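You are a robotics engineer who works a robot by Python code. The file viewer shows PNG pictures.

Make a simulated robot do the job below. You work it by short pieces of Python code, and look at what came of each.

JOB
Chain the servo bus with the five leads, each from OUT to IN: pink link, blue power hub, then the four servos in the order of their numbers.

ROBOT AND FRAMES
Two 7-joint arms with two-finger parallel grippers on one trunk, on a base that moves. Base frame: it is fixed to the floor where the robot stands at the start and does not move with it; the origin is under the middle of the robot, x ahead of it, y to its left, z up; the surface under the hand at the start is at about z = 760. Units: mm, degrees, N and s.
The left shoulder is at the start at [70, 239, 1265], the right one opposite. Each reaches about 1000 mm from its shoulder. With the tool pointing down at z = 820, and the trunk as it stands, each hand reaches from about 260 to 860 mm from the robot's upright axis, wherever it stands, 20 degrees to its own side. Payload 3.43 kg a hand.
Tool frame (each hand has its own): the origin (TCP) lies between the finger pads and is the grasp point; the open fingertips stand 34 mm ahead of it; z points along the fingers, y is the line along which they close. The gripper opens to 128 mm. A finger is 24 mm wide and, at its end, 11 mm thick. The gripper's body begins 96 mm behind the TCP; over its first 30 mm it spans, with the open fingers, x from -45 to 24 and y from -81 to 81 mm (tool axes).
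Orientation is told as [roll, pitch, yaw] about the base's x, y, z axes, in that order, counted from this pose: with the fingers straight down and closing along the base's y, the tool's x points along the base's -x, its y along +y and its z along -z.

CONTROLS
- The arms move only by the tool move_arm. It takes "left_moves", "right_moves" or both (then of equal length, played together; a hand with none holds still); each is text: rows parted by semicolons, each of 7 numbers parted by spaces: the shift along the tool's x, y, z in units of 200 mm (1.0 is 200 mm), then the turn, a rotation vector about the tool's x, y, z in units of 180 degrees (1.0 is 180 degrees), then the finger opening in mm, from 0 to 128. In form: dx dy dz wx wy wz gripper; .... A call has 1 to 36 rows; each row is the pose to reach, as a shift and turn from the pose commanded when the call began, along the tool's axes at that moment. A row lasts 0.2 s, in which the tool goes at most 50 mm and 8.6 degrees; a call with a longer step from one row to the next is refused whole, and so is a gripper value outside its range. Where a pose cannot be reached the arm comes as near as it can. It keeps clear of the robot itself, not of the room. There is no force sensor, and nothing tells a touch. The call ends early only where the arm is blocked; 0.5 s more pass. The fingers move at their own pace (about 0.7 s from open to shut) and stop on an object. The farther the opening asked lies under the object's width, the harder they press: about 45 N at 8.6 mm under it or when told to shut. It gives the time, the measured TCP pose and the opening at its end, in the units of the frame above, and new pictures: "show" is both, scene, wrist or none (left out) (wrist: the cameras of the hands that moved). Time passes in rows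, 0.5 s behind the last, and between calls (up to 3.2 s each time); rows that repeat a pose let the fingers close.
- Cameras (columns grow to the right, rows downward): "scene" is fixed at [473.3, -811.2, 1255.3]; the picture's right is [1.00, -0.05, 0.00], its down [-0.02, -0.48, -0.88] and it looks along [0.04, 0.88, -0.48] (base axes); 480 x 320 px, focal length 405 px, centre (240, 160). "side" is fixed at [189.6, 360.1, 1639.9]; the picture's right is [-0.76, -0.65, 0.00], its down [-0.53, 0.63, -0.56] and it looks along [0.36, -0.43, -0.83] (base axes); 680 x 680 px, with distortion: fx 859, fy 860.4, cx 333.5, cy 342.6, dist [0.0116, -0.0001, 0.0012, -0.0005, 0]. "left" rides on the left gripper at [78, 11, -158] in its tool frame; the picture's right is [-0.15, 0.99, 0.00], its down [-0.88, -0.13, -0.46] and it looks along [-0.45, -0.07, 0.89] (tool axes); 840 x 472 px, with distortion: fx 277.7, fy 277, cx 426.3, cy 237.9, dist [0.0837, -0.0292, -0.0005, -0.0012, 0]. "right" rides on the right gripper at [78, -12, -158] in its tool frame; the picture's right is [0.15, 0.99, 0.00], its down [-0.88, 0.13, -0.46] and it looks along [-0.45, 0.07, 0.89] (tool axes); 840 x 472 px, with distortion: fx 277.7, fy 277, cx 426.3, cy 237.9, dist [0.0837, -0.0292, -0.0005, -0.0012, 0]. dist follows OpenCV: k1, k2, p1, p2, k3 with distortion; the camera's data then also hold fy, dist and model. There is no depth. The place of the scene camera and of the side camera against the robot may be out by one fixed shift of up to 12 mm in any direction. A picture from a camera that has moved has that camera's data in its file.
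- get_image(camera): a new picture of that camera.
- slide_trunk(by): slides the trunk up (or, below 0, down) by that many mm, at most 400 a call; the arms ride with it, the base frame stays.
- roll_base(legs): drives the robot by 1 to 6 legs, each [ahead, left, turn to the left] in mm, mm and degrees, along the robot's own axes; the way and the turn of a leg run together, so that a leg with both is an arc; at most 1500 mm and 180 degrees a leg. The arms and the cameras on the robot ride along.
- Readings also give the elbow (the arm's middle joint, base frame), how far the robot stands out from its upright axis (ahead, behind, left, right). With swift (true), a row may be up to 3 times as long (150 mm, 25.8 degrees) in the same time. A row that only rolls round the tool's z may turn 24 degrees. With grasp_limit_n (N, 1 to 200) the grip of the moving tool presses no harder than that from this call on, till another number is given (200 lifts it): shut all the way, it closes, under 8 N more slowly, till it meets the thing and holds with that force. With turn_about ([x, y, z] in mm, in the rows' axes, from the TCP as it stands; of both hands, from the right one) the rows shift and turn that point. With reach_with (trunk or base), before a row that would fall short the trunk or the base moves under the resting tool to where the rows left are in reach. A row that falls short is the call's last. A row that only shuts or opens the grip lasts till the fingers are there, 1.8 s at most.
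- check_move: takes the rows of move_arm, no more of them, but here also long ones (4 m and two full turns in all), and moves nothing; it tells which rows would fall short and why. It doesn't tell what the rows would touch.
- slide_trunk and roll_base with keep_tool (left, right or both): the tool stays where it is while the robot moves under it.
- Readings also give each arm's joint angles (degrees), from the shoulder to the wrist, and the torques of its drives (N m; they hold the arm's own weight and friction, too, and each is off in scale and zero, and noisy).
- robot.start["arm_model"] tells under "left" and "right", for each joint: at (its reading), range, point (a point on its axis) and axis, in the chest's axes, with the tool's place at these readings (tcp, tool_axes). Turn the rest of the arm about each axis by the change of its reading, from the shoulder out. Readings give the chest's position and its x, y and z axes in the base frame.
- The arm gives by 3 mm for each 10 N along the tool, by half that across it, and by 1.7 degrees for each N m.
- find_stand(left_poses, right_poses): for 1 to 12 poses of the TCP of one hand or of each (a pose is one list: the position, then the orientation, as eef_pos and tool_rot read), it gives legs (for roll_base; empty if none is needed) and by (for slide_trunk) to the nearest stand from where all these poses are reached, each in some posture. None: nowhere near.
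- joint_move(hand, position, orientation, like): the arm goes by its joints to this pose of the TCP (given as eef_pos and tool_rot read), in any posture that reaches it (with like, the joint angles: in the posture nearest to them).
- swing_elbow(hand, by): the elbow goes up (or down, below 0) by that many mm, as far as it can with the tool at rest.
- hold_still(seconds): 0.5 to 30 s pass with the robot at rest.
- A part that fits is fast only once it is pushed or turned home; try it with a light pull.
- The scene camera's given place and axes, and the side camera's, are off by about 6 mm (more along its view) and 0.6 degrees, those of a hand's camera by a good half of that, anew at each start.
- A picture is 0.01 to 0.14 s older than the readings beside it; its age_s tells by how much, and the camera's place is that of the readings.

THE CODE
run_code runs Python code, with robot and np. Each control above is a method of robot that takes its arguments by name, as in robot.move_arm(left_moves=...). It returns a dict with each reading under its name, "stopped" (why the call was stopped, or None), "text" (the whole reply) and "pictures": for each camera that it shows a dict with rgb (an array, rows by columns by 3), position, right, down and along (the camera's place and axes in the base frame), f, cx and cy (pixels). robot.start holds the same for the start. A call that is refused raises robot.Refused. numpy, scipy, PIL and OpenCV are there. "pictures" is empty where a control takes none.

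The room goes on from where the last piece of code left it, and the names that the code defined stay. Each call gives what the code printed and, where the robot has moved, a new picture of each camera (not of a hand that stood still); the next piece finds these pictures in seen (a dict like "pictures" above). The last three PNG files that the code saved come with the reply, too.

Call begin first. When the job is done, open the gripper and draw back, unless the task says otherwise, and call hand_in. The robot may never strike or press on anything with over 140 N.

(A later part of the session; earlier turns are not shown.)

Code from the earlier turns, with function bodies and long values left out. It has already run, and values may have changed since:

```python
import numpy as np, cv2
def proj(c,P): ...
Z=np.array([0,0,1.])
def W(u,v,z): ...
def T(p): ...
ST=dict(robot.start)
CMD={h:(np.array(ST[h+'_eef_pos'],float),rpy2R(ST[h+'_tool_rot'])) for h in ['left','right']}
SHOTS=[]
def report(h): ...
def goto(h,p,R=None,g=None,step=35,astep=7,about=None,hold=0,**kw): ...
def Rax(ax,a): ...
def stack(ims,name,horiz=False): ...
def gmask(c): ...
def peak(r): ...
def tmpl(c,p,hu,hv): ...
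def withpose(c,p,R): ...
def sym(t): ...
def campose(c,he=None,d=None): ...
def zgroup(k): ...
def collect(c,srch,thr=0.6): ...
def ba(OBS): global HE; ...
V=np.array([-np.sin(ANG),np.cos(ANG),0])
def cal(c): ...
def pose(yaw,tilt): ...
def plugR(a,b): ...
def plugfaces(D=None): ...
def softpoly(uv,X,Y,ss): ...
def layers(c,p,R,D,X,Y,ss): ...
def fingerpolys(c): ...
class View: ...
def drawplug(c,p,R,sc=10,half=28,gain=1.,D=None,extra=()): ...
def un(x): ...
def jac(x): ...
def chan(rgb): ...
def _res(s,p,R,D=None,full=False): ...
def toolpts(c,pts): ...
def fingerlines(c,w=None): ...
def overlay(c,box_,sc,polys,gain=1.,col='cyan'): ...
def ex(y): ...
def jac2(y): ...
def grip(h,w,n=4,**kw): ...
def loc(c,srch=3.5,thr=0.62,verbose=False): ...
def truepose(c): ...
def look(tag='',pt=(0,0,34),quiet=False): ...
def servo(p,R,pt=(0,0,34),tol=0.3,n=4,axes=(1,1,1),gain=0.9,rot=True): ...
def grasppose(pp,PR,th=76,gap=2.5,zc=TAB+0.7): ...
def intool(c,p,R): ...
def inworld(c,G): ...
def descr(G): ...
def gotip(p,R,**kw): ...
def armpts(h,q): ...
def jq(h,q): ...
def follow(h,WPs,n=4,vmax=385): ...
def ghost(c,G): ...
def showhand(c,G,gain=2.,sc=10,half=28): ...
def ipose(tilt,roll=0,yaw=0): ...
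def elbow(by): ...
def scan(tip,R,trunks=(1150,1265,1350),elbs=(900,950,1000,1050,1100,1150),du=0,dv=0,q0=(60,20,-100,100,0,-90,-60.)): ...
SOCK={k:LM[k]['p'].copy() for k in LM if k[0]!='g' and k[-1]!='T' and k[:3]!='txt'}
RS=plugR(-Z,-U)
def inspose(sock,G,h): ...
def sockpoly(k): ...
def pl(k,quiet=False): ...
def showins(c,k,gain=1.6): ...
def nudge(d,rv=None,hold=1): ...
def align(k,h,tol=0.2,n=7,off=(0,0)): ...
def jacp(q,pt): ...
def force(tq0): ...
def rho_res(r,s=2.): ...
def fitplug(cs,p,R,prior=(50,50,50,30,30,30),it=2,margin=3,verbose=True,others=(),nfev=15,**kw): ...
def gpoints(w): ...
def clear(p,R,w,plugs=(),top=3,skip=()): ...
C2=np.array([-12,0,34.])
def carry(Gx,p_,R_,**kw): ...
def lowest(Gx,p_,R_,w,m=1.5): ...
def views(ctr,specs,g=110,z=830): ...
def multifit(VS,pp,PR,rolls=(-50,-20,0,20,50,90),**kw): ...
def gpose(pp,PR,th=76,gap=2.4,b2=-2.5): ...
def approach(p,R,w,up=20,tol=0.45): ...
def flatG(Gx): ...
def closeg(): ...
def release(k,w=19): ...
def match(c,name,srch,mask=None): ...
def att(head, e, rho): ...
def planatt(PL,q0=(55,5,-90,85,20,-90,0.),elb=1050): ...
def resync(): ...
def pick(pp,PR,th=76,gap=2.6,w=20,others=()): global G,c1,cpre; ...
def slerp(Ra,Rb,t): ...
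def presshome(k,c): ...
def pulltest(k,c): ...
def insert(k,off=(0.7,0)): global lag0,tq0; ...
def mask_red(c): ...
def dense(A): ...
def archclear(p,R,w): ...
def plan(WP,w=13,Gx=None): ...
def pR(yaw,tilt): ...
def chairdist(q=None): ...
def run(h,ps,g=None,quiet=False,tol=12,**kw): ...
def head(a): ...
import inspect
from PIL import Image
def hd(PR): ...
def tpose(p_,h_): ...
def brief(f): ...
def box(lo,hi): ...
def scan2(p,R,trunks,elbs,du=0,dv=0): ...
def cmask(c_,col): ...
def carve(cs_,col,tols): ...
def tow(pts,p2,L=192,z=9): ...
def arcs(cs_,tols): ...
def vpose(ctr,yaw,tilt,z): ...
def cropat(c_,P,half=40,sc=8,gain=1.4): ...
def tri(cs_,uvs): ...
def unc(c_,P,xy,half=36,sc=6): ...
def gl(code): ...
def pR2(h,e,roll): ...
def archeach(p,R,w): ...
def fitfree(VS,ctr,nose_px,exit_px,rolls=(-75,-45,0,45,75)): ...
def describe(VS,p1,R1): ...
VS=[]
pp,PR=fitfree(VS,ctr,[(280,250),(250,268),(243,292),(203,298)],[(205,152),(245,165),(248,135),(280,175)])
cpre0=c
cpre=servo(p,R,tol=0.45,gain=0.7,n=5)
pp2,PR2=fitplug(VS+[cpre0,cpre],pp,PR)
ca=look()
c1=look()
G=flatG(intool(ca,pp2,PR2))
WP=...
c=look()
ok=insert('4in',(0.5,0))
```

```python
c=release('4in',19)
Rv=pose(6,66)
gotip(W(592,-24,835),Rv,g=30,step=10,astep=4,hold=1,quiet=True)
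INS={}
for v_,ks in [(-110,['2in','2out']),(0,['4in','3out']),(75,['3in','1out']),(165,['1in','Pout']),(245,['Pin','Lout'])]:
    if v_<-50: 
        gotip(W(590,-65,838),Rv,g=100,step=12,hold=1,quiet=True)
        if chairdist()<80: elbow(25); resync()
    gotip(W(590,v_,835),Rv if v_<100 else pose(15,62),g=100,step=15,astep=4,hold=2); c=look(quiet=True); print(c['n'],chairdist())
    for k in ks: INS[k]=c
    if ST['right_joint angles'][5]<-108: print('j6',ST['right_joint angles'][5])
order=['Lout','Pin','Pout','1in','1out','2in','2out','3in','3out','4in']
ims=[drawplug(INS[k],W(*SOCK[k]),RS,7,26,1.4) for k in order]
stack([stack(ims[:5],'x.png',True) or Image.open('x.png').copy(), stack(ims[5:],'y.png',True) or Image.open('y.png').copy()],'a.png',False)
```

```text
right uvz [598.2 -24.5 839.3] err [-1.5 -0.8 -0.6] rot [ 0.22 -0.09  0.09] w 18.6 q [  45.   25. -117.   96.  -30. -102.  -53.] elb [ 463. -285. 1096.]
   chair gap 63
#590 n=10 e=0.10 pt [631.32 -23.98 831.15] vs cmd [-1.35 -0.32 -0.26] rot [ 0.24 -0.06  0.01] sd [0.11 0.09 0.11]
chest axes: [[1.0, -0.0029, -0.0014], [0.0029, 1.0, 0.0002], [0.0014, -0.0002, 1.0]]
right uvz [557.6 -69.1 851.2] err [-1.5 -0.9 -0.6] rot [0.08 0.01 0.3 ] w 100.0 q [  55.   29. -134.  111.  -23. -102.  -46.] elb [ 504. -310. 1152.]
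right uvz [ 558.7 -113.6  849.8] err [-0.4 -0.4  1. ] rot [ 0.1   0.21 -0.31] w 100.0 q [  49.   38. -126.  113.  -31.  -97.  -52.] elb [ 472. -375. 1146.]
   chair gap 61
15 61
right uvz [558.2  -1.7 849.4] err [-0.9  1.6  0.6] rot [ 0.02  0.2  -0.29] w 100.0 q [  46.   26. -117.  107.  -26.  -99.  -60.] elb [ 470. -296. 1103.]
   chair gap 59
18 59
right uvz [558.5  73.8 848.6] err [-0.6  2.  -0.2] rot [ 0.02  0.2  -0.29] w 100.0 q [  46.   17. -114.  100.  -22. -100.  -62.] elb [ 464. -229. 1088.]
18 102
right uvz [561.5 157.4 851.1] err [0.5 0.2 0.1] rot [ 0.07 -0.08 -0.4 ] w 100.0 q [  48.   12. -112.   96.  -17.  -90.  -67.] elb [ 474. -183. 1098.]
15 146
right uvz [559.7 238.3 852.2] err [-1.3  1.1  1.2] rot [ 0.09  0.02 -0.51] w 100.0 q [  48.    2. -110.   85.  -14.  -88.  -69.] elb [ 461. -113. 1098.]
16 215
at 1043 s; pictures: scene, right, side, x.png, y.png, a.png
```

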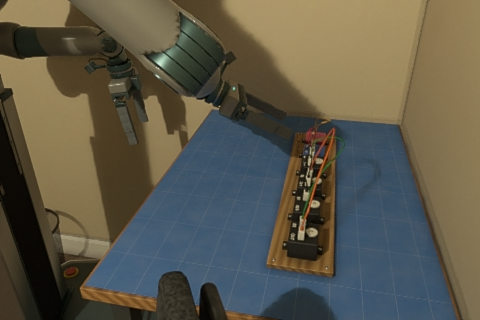

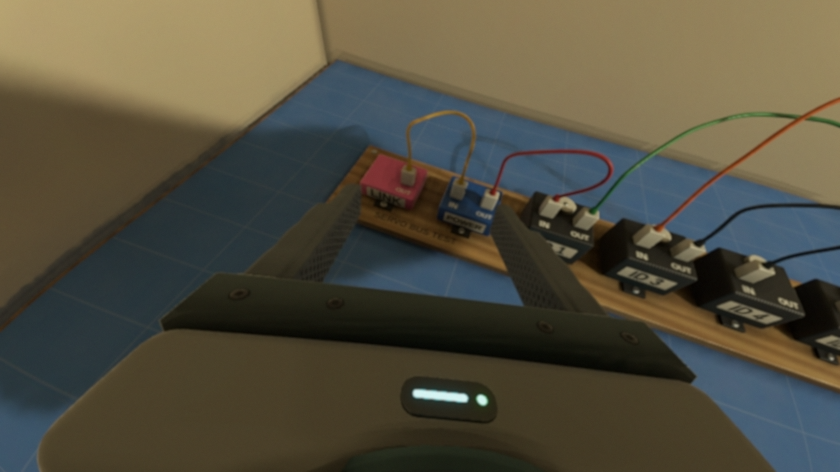

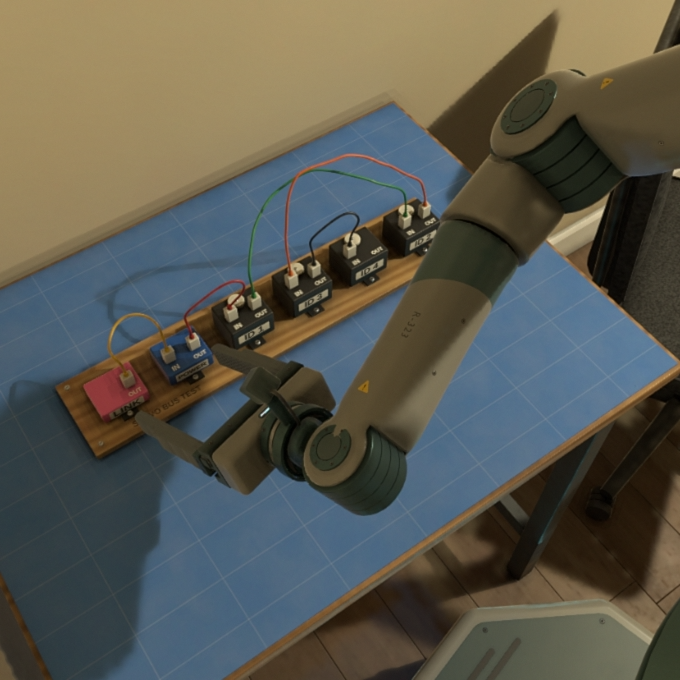

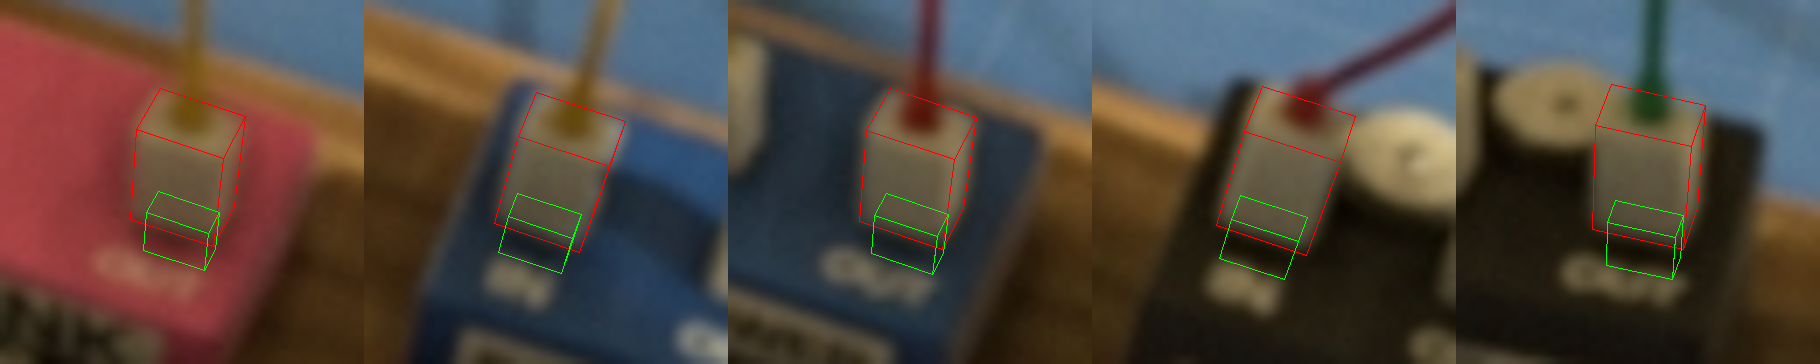

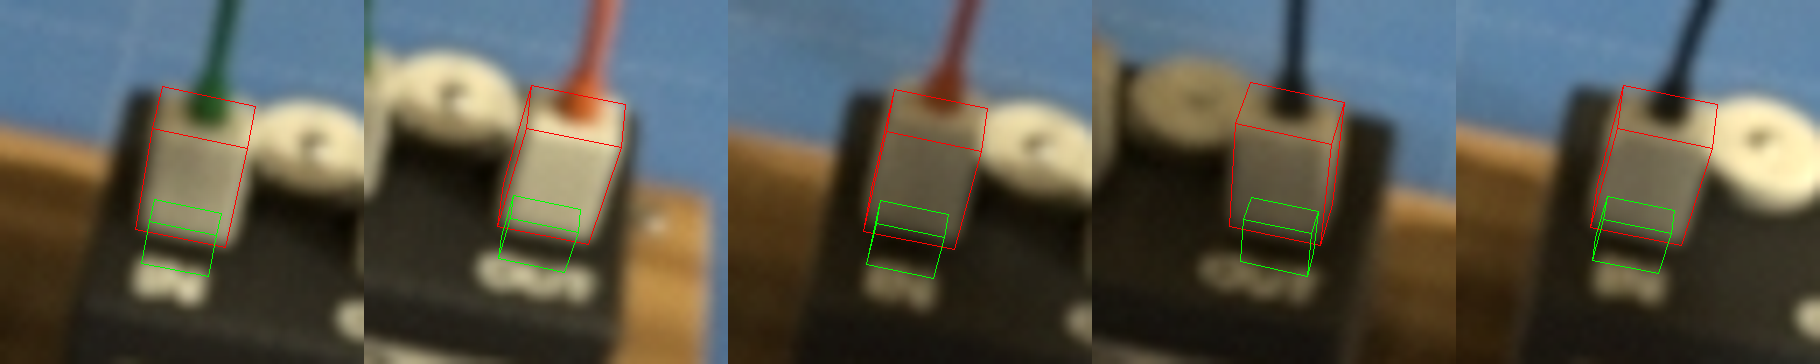

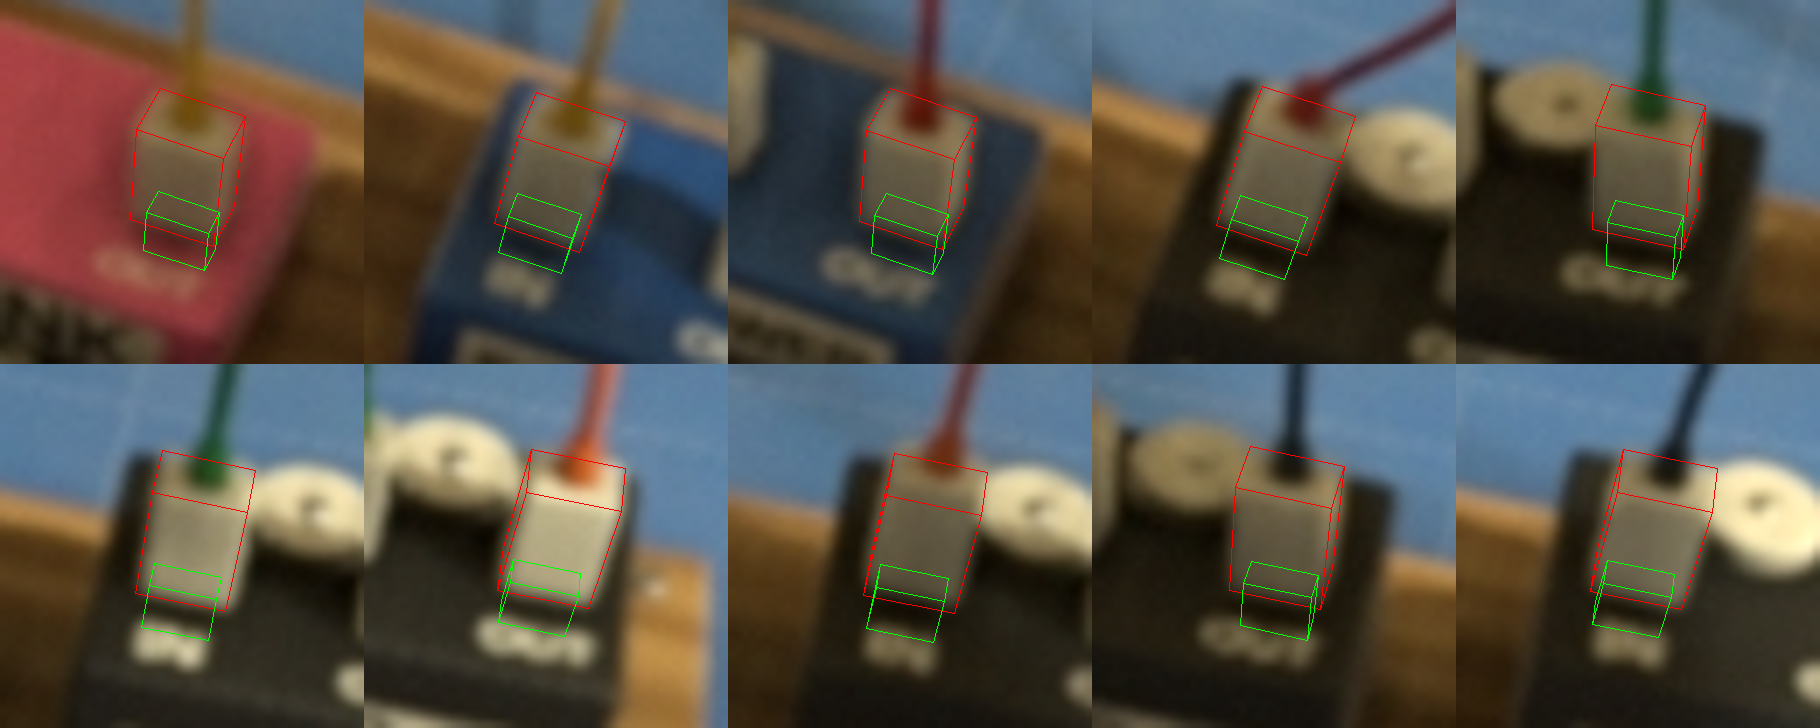

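```python
for k in order:
    p_,R_=fitplug([INS[k]],W(*SOCK[k]),RS,prior=(10,.6,.01,.01,.01,.01),verbose=False,margin=2)
    print(k,(T(p_)-SOCK[k]).round(2),round(fitplug.rms,2))
gotip(W(540,150,870),pose(12,50),g=128,step=15,astep=5,hold=1,quiet=True)
gotip(W(520,70,900),pose(0,52),step=15,astep=5,hold=2); cF=look(); print(chairdist())
for k in order:
    p_,R_=fitplug([cF],W(*SOCK[k]),RS,prior=(10,.6,.01,.01,.01,.01),verbose=False,margin=2)
    print(k,(T(p_)-SOCK[k]).round(2),round(fitplug.rms,2))
Image.fromarray(cF['rgb']).crop((120,0,760,260)).resize((1920,780),Image.BICUBIC).save('a.png')
```

```text
Lout [ 0.    0.67 -0.15] 3.18
Pin [-0.    0.2   0.53] 2.82
Pout [0.   0.38 0.34] 2.59
1in [-0.    0.5   0.82] 2.66
1out [0.   0.04 0.74] 2.64
2in [ 0.   -0.49  0.79] 3.24
2out [ 0.   -0.41  0.78] 2.95
3in [-0.    0.83  1.64] 2.86
3out [ 0.   -0.19  0.7 ] 2.83
4in [0.   0.89 0.69] 3.18
right uvz [493.3  70.5 921.8] err [0.1 0.5 0.9] rot [0.25 0.3  0.03] w 128.0 q [  46.   17. -104.  120.   -7. -115.  -69.] elb [ 468. -228. 1091.]
#597 n=21 e=0.14 pt [520.79  69.91 900.48] vs cmd [ 0.79 -0.09  0.48] rot [0.26 0.19 0.06] sd [0.17 0.14 0.13]
105
Lout [-0.    1.71 -1.67] 3.22
Pin [0.   0.16 0.27] 1.97
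Pout [-0.    0.41  0.11] 2.06
1in [-0.   -0.04  0.32] 2.48
1out [-0.   -0.23 -0.2 ] 2.58
2in [-0.   -0.48  0.18] 2.73
2out [0.   0.37 0.13] 2.49
3in [0.   0.86 1.19] 2.98
3out [-0.   -0.48 -0.1 ] 3.19
4in [ 0.   -0.12 -0.16] 2.81
at 1047 s; pictures: scene, right, side, a.png
```

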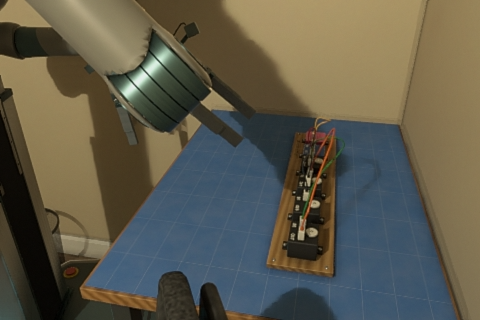

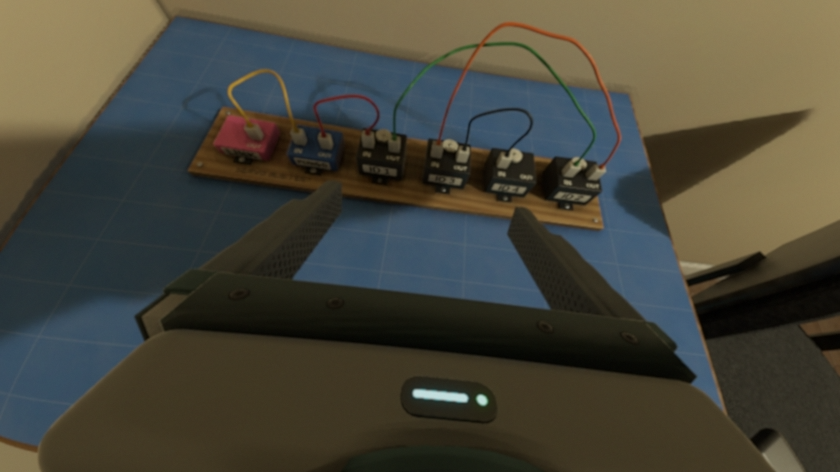

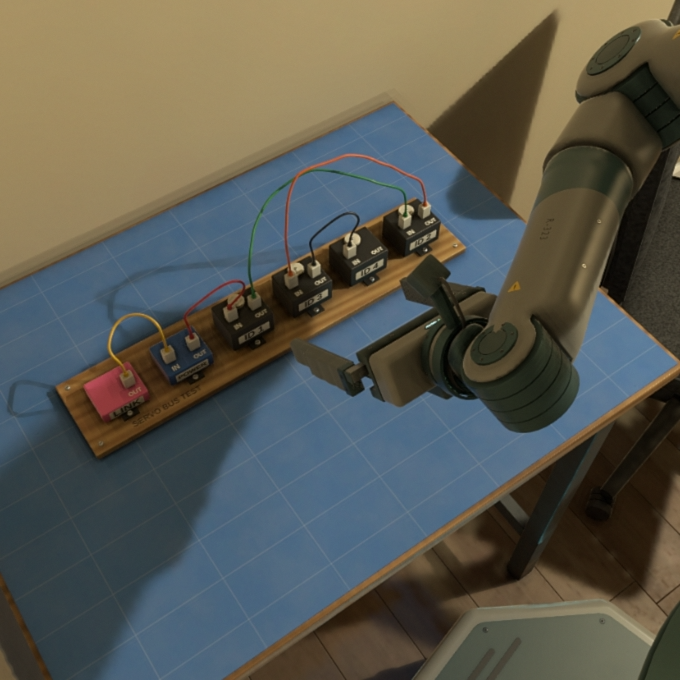

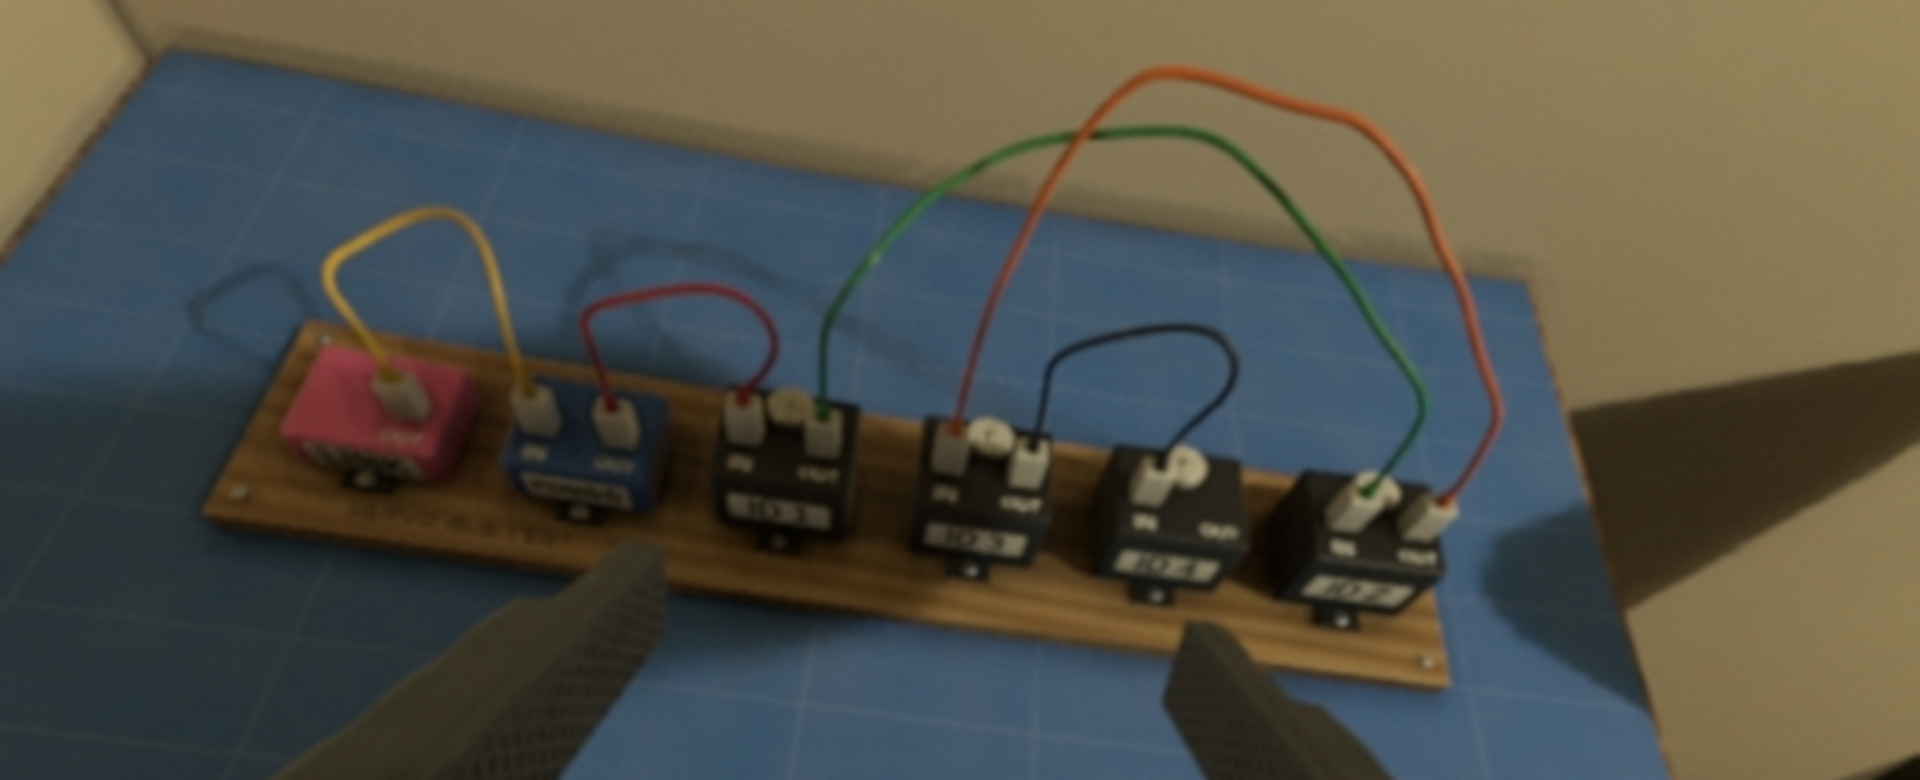

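```python
byid={c_.get('id'):c_ for c_ in SHOTS if isinstance(c_,dict)}
ims=[]
for i_ in (447,448,451,452,471,472,489,517,564,590):
    c_=byid[i_]
    if 'vp' not in c_: print(i_,'not localised'); continue
    out=[]
    for k in ('3in','1out'):
        p_,R_=fitplug([c_],W(*SOCK[k]),RS,prior=(10,.6,.01,.01,.01,.01),verbose=False,margin=2); out.append((T(p_)-SOCK[k]).round(2)[1:])
    print(i_,out); ims.append(drawplug(c_,W(*SOCK['3in']),RS,8,22,1.5))
stack(ims[:5],'a.png',True); stack(ims[5:],'b.png',True)
```

```text
447 not localised
448 not localised
451 not localised
452 not localised
471 not localised
472 not localised
489 not localised
517 not localised
564 not localised
590 not localised
Traceback (most recent call last):
  File "code162", line 11, in <module>
    stack(ims[:5],'a.png',True); stack(ims[5:],'b.png',True)
    ~~~~~^^^^^^^^^^^^^^^^^^^^^^
ValueError: max() iterable argument is empty
at 1047 s; pictures: none, as the robot has not moved
```

```python
print(brief(look)[:900]); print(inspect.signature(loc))
```

```text
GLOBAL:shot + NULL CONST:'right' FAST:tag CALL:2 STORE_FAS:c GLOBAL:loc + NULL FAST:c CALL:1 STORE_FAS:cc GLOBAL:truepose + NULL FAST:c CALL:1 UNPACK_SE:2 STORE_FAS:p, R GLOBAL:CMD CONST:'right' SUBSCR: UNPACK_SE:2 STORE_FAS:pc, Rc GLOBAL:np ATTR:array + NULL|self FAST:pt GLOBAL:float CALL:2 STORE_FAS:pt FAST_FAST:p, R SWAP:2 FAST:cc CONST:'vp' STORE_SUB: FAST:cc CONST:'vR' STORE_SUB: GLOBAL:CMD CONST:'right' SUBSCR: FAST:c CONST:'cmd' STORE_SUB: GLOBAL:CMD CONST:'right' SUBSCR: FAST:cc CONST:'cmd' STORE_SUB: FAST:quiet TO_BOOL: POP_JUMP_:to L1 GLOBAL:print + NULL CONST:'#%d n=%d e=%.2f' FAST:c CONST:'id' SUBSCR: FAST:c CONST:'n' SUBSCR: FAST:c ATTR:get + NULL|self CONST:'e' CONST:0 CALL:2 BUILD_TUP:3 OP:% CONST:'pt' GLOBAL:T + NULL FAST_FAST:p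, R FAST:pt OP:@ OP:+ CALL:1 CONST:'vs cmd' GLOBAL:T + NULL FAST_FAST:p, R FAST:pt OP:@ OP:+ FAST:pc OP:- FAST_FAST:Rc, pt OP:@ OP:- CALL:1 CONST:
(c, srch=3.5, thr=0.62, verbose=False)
at 1047 s; pictures: none, as the robot has not moved
```

```python
ims=[]
for i_ in (447,448,451,452,471,472,489,517,564,590):
    c_=loc(byid[i_]); out=[]
    for k in ('3in','1out'):
        p_,R_=fitplug([c_],W(*SOCK[k]),RS,prior=(10,.6,.01,.01,.01,.01),verbose=False,margin=2); out.append((T(p_)-SOCK[k]).round(2)[1:])
    print(i_,out); ims.append(drawplug(c_,W(*SOCK['3in']),RS,8,22,1.5))
stack(ims[:5],'a.png',True); stack(ims[5:],'b.png',True)
```

```text
447 [array([-0.25,  0.9 ]), array([0.27, 0.66])]
448 [array([-0.25, -0.43]), array([-0.57, -0.32])]
451 [array([0.  , 0.16]), array([0.34, 0.09])]
452 [array([ 0.07, -0.4 ]), array([-0.5, -0.7])]
471 [array([-0.74,  2.79]), array([ 0.42, -0.33])]
472 [array([-0.31,  1.75]), array([-0.33, -0.32])]
489 [array([-0.33,  7.36]), array([0.44, 0.27])]
517 [array([0.38, 2.29]), array([0.33, 1.04])]
564 [array([-0.39,  1.56]), array([0.34, 0.32])]
590 [array([-0.1 ,  1.74]), array([0.26, 0.86])]
at 1047 s; pictures: a.png, b.png
```

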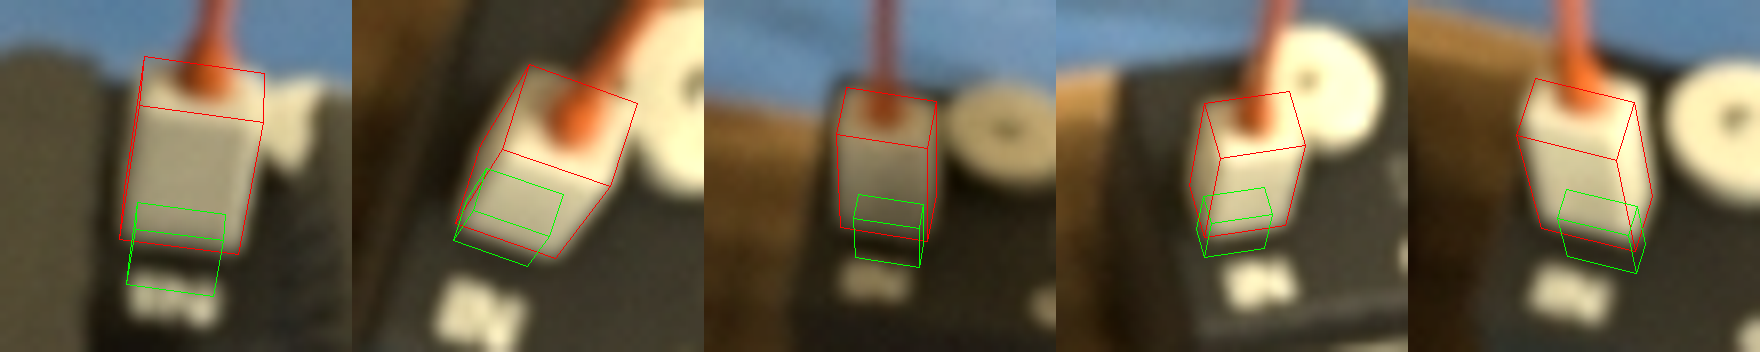

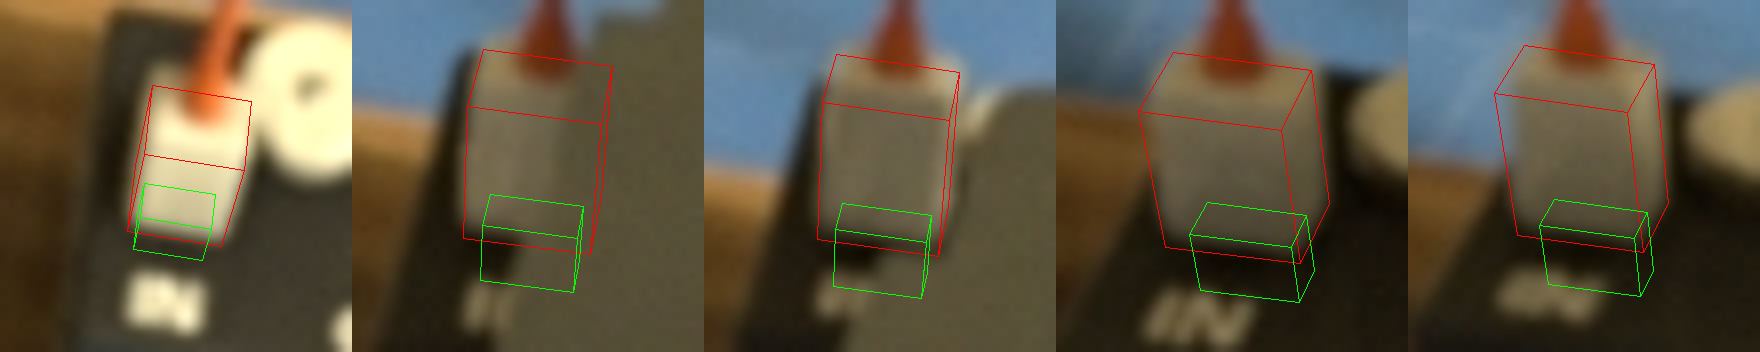

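```python
pool=[loc(byid[i_]) for i_ in (471,472,517,521,522,523,524,535,537,538,539,540,549,550,551,552,564,590,591,592,593,594,595,596,597) if i_ in byid]
pool=[c_ for c_ in pool if c_.get('n',0)>=8]
def visible(c_,k):
    P=W(*SOCK[k])+Z*9; uv=proj(c_,P); dist=np.linalg.norm(P-c_['position'])
    if (P-c_['position'])@c_['along']<30 or not(60<uv[0]<780 and 30<uv[1]<250) or dist>330: return False
    if 330<uv[0]<530 and uv[1]>165: return False
    return True
TILT={}
for k in order:
    cs_=[c_ for c_ in pool if visible(c_,k)]
    cs_=sorted(cs_,key=lambda c_:np.linalg.norm(W(*SOCK[k])-c_['position']))[:8]
    p_,R_=fitplug(cs_,W(*SOCK[k]),RS,prior=(5,2,2,.01,15,15),verbose=False,margin=2); TILT[k]=(p_,R_,cs_)
    print(k,len(cs_),'shoulder',(T(p_)-SOCK[k]).round(2),'top',(T(p_-R_[:,0]*17.4)-SOCK[k]-[0,0,17.4]).round(2),'lean u,v',np.degrees(np.arcsin(T(-R_[:,0])[:2])).round(1),round(fitplug.rms,2))
stack([drawplug(c_,TILT['3in'][0],TILT['3in'][1],5,22,1.5) for c_ in TILT['3in'][2]],'a.png',True)
```

```text
Lout 1 shoulder [1.6  1.13 3.15] top [-3.67 -1.02  2.2 ] lean u,v [-17.6  -7.1] 2.32
Pin 4 shoulder [0.14 0.54 0.67] top [-0.54 -0.35  0.64] lean u,v [-2.2 -2.9] 2.38
Pout 7 shoulder [0.08 0.56 0.68] top [-0.95 -0.48  0.62] lean u,v [-3.4 -3.4] 2.49
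1in 8 shoulder [0.55 0.33 0.7 ] top [ 0.12 -0.58  0.67] lean u,v [-1.4 -3. ] 2.82
1out 8 shoulder [-0.03  0.14  0.79] top [-1.11 -0.17  0.76] lean u,v [-3.6 -1. ] 2.51
2in 8 shoulder [ 1.81 -1.53 -0.73] top [-0.32 -0.91 -0.87] lean u,v [-7.  2.] 2.99
2out 8 shoulder [ 0.58 -0.54  0.16] top [-0.48  0.1   0.11] lean u,v [-3.5  2.1] 2.93
3in 8 shoulder [ 0.7  -0.01  0.95] top [ 1.29 -0.52  0.93] lean u,v [ 2.  -1.7] 2.44
3out 8 shoulder [0.19 0.01 0.35] top [-1.49 -0.16  0.26] lean u,v [-5.5 -0.5] 3.35
4in 8 shoulder [  5.71  -2.49 -10.09] top [  4.15   0.13 -10.36] lean u,v [-5.1  8.7] 5.59
at 1047 s; pictures: a.png
```

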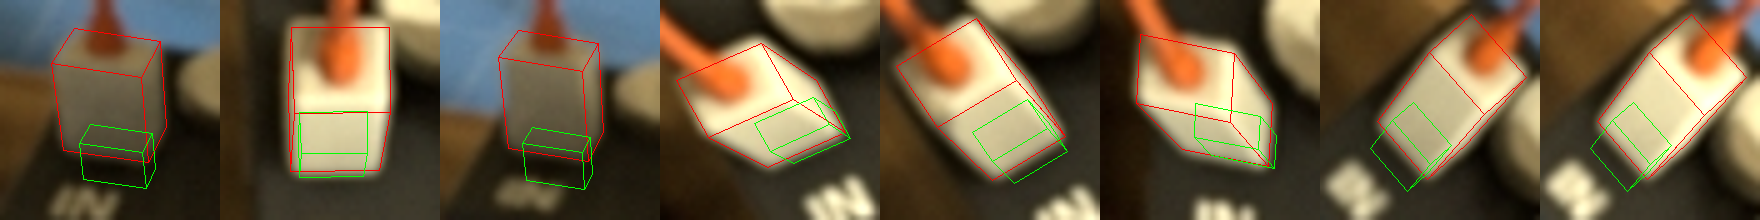

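```python
k='3in'; Pt=Rax(V,5.3)@RS; piv=W(*SOCK[k])-Z*4; pt_=piv-Pt[:,0]*4.2
print(T(pt_)-SOCK[k], T(-Pt[:,0]))
R=pose(0,74); p=pt_+W(-0.6,0,3.2)-R@C2
print(clear(p,R,19,top=4,skip=(k,)),archclear(p,R,19))
gotip(W(570,61,865),pose(5,60),g=19,step=12,astep=4,hold=1)
if ST['right_elbow'][2]<1100: elbow(1125-ST['right_elbow'][2])
resync(); d=-R[:,2]
goto('right',p+d*32+Z*6,R,step=10,astep=4,hold=1)
c=servo(p+d*26,R,tol=0.5,gain=0.7,n=4)
goto('right',CMD['right'][0]-d*23,step=5,hold=1)
cpre=servo(p,R,tol=0.4,gain=0.7,n=5); report('right')
stack([drawplug(c,pt_,Pt,10,28,1.5),drawplug(cpre,pt_,Pt,10,28,1.8,extra=fingerlines(cpre))],'a.png',True)
```

```text
[ 0.39 -0.    0.18] [ 0.09 -0.    1.  ]
[(3.4, '3'), (5.1, '3out'), (5.7, '3horn'), (20.2, '1')] 8.8
right uvz [542.4  57.8 883. ] err [ 1.7 -0.7  1. ] rot [-0.02  0.2  -0.19] w 18.6 q [  47.   21. -110.  111.  -16. -104.  -67.] elb [ 475. -251. 1100.]
chest axes: [[1.0, -0.0028, -0.0014], [0.0028, 1.0, -0.0001], [0.0014, 0.0001, 1.0]]
right uvz [540.6  57.2 881.1] err [-0.1 -1.2 -0.9] rot [-0.06  0.1  -0.17] w 18.6 q [  53.   18. -119.  111.  -11. -105.  -58.] elb [ 501. -227. 1126.]
right uvz [594.5  62.9 847.1] err [-1.4  1.6  1.9] rot [-0.16 -0.1  -0.16] w 18.6 q [  48.   13. -119.   91.  -21. -104.  -54.] elb [ 474. -197. 1094.]
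  servo #599 n=15 err [ 5.42 -1.87 -9.69] rot [0.15 0.12 0.18]
Traceback (most recent call last):
  File "code166", line 10, in <module>
    c=servo(p+d*26,R,tol=0.5,gain=0.7,n=4)
RuntimeError: servo error large
at 1051 s; pictures: scene, right, side
```

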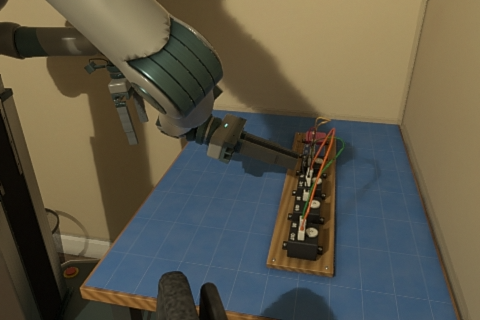

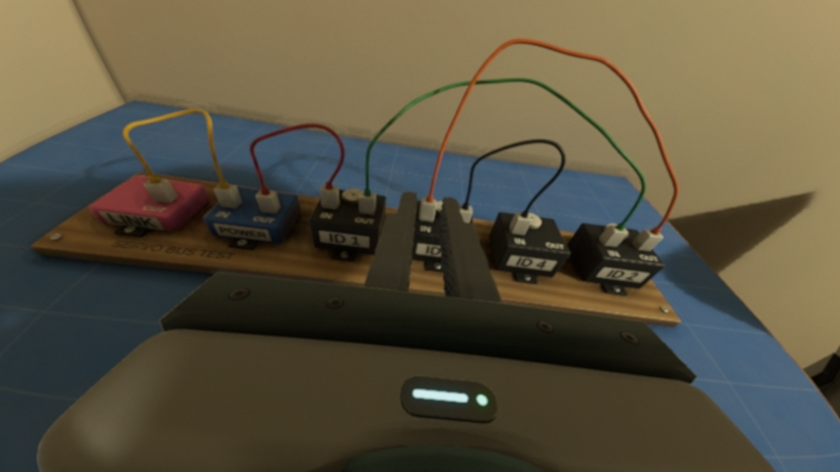

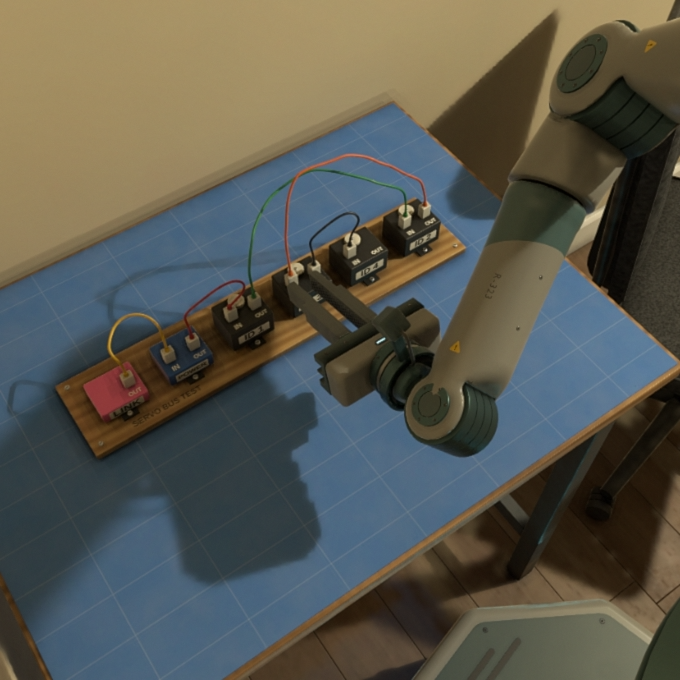

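```python
goto('right',p+d*26,R,step=5,hold=1)
c=servo(p+d*26,R,tol=0.5,gain=0.7,n=4)
goto('right',CMD['right'][0]-d*23,step=5,hold=1)
cpre=servo(p,R,tol=0.4,gain=0.7,n=5); report('right')
stack([drawplug(c,pt_,Pt,10,28,1.5),drawplug(cpre,pt_,Pt,10,28,1.8,extra=fingerlines(cpre))],'a.png',True)
```

```text
right uvz [601.   62.6 839.1] err [-0.7  1.3  1.6] rot [-0.22 -0.2  -0.06] w 18.6 q [  48.   13. -119.   89.  -21. -103.  -53.] elb [ 474. -197. 1094.]
  servo #600 n=13 err [-0.45 -0.8  -1.74] rot [0.16 0.15 0.11]
  servo #601 n=11 err [ 0.2   0.03 -0.38] rot [0.14 0.19 0.06]
right uvz [624.6  60.8 831.5] err [1.1 0.1 1.5] rot [-0.19 -0.2  -0.16] w 18.6 q [  48.   13. -118.   86.  -21.  -99.  -52.] elb [ 479. -200. 1100.]
  servo #602 n=12 err [ 2.32 -0.2  -1.27] rot [0.13 0.09 0.11]
  servo #603 n=11 err [ 1.35 -0.25 -0.35] rot [0.13 0.18 0.08]
  servo #604 n=11 err [0.4  0.04 0.68] rot [0.13 0.12 0.09]
  servo #605 n=11 err [0.4  0.25 0.76] rot [0.13 0.15 0.07]
  servo #606 n=13 err [-0.34 -0.13 -0.17] rot [0.14 0.06 0.08]
right uvz [626.7  61.4 830.2] err [0.  0.8 0.3] rot [-0.19 -0.2  -0.06] w 18.6 q [  48.   13. -118.   85.  -21.  -99.  -52.] elb [ 478. -198. 1099.]
at 1056 s; pictures: scene, right, side, a.png
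```

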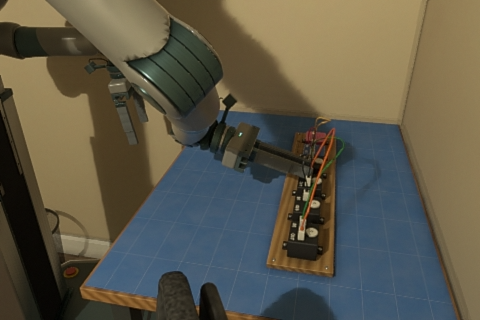

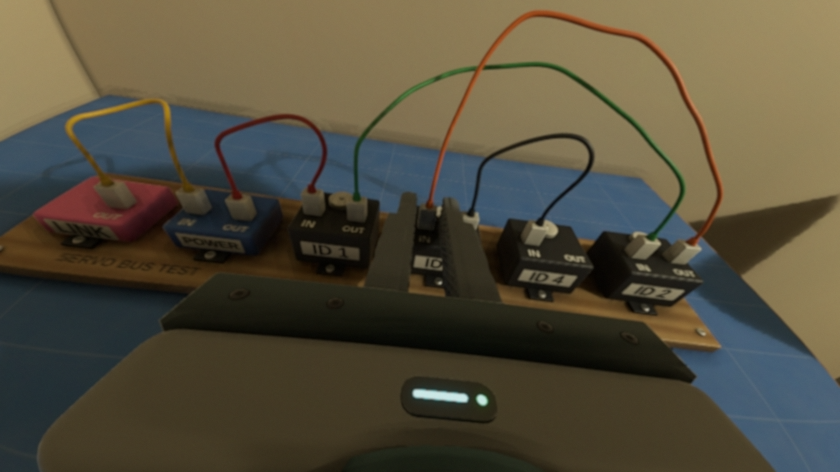

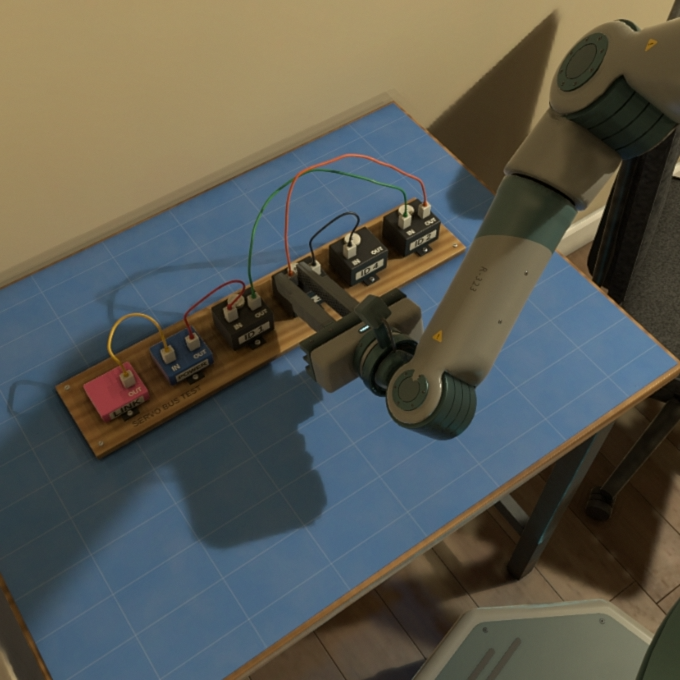

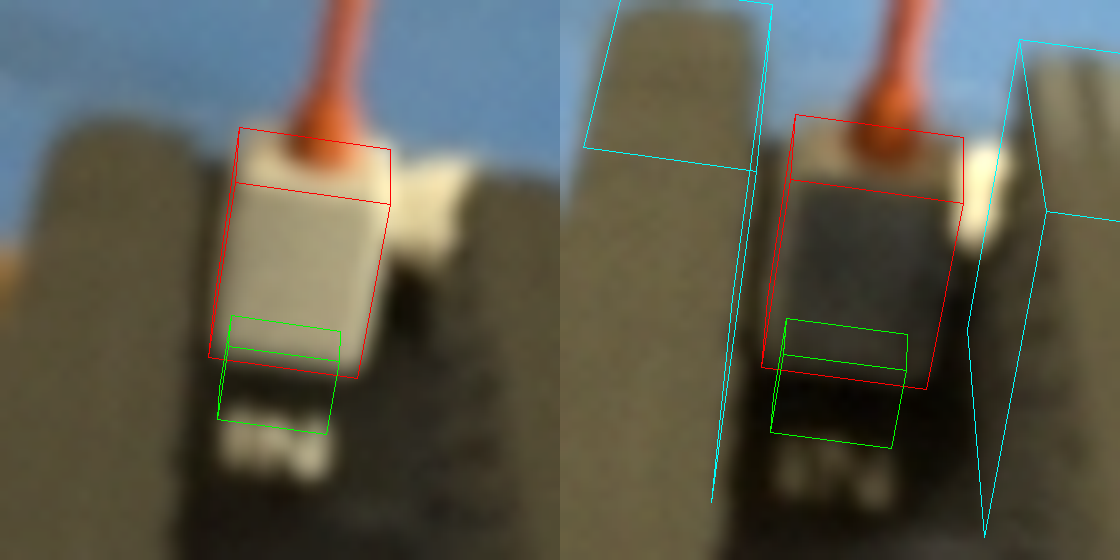

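```python
tq0=np.array(ST['right_joint torques'])
run('right',[CMD['right']]*8,[15.5,13,8,0,0,0,0,0],grasp_limit_n=15); run('right',[CMD['right']]*5,[0]*5,grasp_limit_n=200,quiet=True)
c1=look(); G=flatG(intool(c1,pt_,Pt)); descr(G)
c=pl(k); lag0=c['lag'][2]
for i in range(4):
    nudge((-np.radians(1.3)*4,0,-0.3),rv=(0,-1.3,0)); c=pl(k,quiet=True); print('lean %.1f'%c['rerr'][1],'nose',c['nose'][:2].round(2),'h %.2f'%c['sh'][2],'lag',c['lag'].round(1),'F',force(tq0).round(1))
    if np.abs(force(tq0)).max()>14: break
showhand(c,G,2).save('a.png')
```

```text
right uvz [626.5  61.5 830.3] err [-0.1  0.9  0.4] rot [-0.25 -0.1   0.05] w 12.3 q [  49.   13. -118.   85.  -20.  -99.  -52.] elb [ 478. -198. 1099.]
#607 n=13 e=0.06 pt [659.54  61.52 821.26] vs cmd [0.24 0.91 0.78] rot [-0.17 -0.02 -0.13] sd [0.05 0.07 0.05]
in hand: pos [-15.22   0.    35.36] th 79.32 a_y -0.00 b_y 0.00 C2(a,w,b) [-3.41  0.    0.74] C1 [-27.     0.    -3.71]
 #608 n=13 nose du,dv -0.34  0.17  shoulder h  0.18 rot [-0.16  5.32 -0.13] lag [0.25 0.86 0.79] tq [22.43, -0.52, 6.67, 4.03, -0.78, -0.07, 0.44] 11.7
lean 3.9 nose [-0.21  0.21] h 0.22 lag [0.3 0.9 1.1] F [-0.1  0.  -0.8]
lean 2.6 nose [-0.08  0.26] h 0.20 lag [0.3 0.9 1.4] F [ 1.8 -0.1 -1.5]
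lean 1.5 nose [-0.02  0.23] h 0.24 lag [0.3 0.9 1.7] F [ 0.9 -0.8 -0.8]
lean 0.1 nose [0.09 0.24] h 0.25 lag [0.3 0.9 2.1] F [ 1.6 -1.  -1. ]
at 1062 s; pictures: scene, right, side, a.png
```

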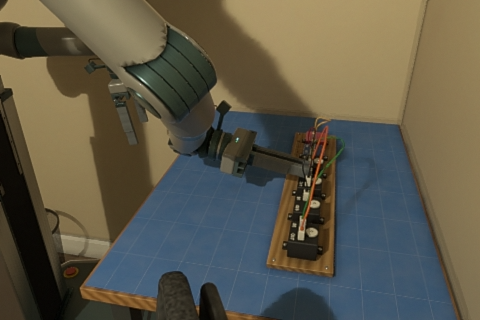

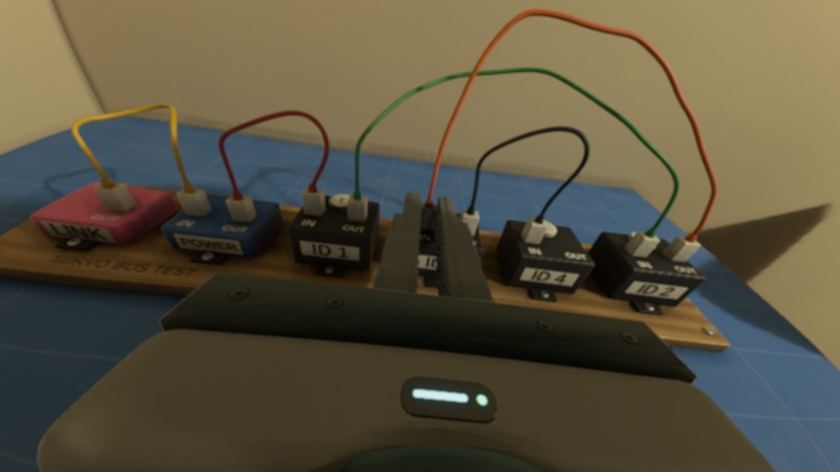

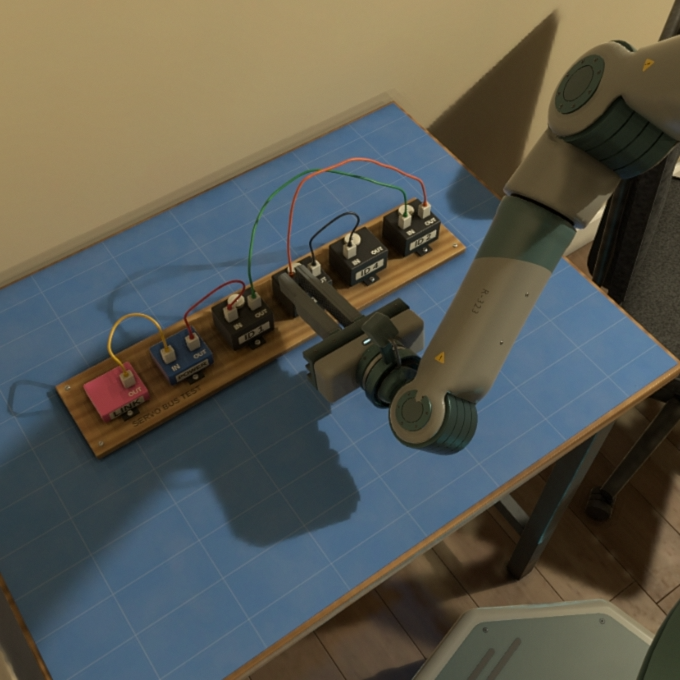

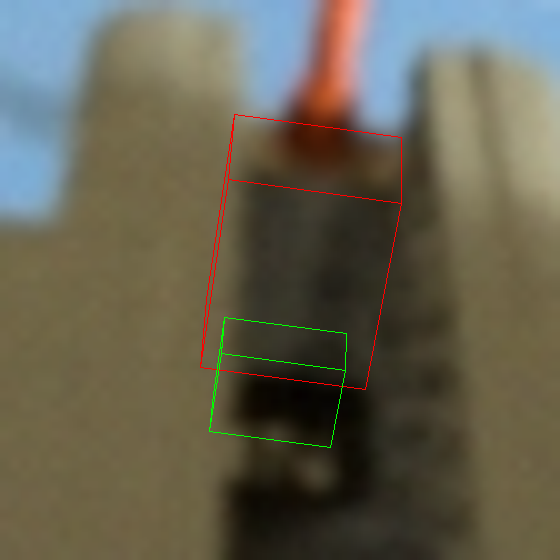

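```python
c,ok=presshome(k,c); print(ok)
print(pulltest(k,c))
cR=release(k,18)
gotip(W(590,61,835),pose(6,66),g=100,step=10,astep=4,hold=2); c2=look()
for c_ in (cR,c2):
    print([(kk,(T(fitplug([c_],W(*SOCK[kk]),RS,prior=(10,.6,.01,.01,.01,.01),verbose=False,margin=2)[0])-SOCK[kk]).round(2)[2]) for kk in ('3in','1out','4in')])
stack([drawplug(cR,W(*SOCK[k]),RS,10,28,1.5),drawplug(c2,W(*SOCK[k]),RS,10,28,1.5),drawplug(c2,W(*SOCK['3out']),RS,10,28,1.5)],'a.png',True)
```

```text
#613 n=12 du  0.14 dv  0.24 h  0.24 lag  2.5 Fz   2.2 w 11.7
  #614 n=12 du  0.15 dv  0.26 h  0.18 lag  3.6 Fz   6.9 w 11.7
  #615 n=12 du  0.17 dv  0.30 h -0.53 lag  4.1 Fz   9.2 w 11.7
  #616 n=11 du  0.18 dv  0.32 h -0.57 lag  5.2 Fz  11.7 w 11.7
  #617 n=11 du  0.21 dv  0.32 h -0.64 lag  6.4 Fz  14.8 w 11.7
  #618 n=11 du  0.22 dv  0.31 h -0.69 lag  7.5 Fz  16.5 w 11.7
True
  pull: h -0.50 (was -0.69) Fz -5.0
  press again: h -0.47 Fz 6.8
  rest: h -0.49 Fz -0.3
True
right uvz [597.8  60.8 834.9] err [1.1 0.2 1.6] rot [-0.04 -0.    0.32] w 18.0 q [  45.   13. -118.   85.  -28. -104.  -53.] elb [ 455. -198. 1078.]
#623 n=11 e=0.10 pt [630.84  61.14 828.17] vs cmd [0.78 0.52 1.2 ] rot [0.01 0.05 0.1 ] sd [0.09 0.1  0.08]
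right uvz [559.1  58.3 849.1] err [0.  0.6 0.3] rot [ 0.02 -0.2   0.11] w 99.7 q [  48.   18. -117.  102.  -21. -101.  -59.] elb [ 476. -239. 1099.]
#624 n=17 e=0.13 pt [589.85  61.02 836.99] vs cmd [-0.15  0.02  1.99] rot [ 0.07 -0.15  0.14] sd [0.09 0.1  0.08]
[('3in', np.float64(1.36)), ('1out', np.float64(0.81)), ('4in', np.float64(0.97))]
[('3in', np.float64(0.91)), ('1out', np.float64(0.67)), ('4in', np.float64(0.63))]
at 1072 s; pictures: scene, right, side, b.png, a.png
```

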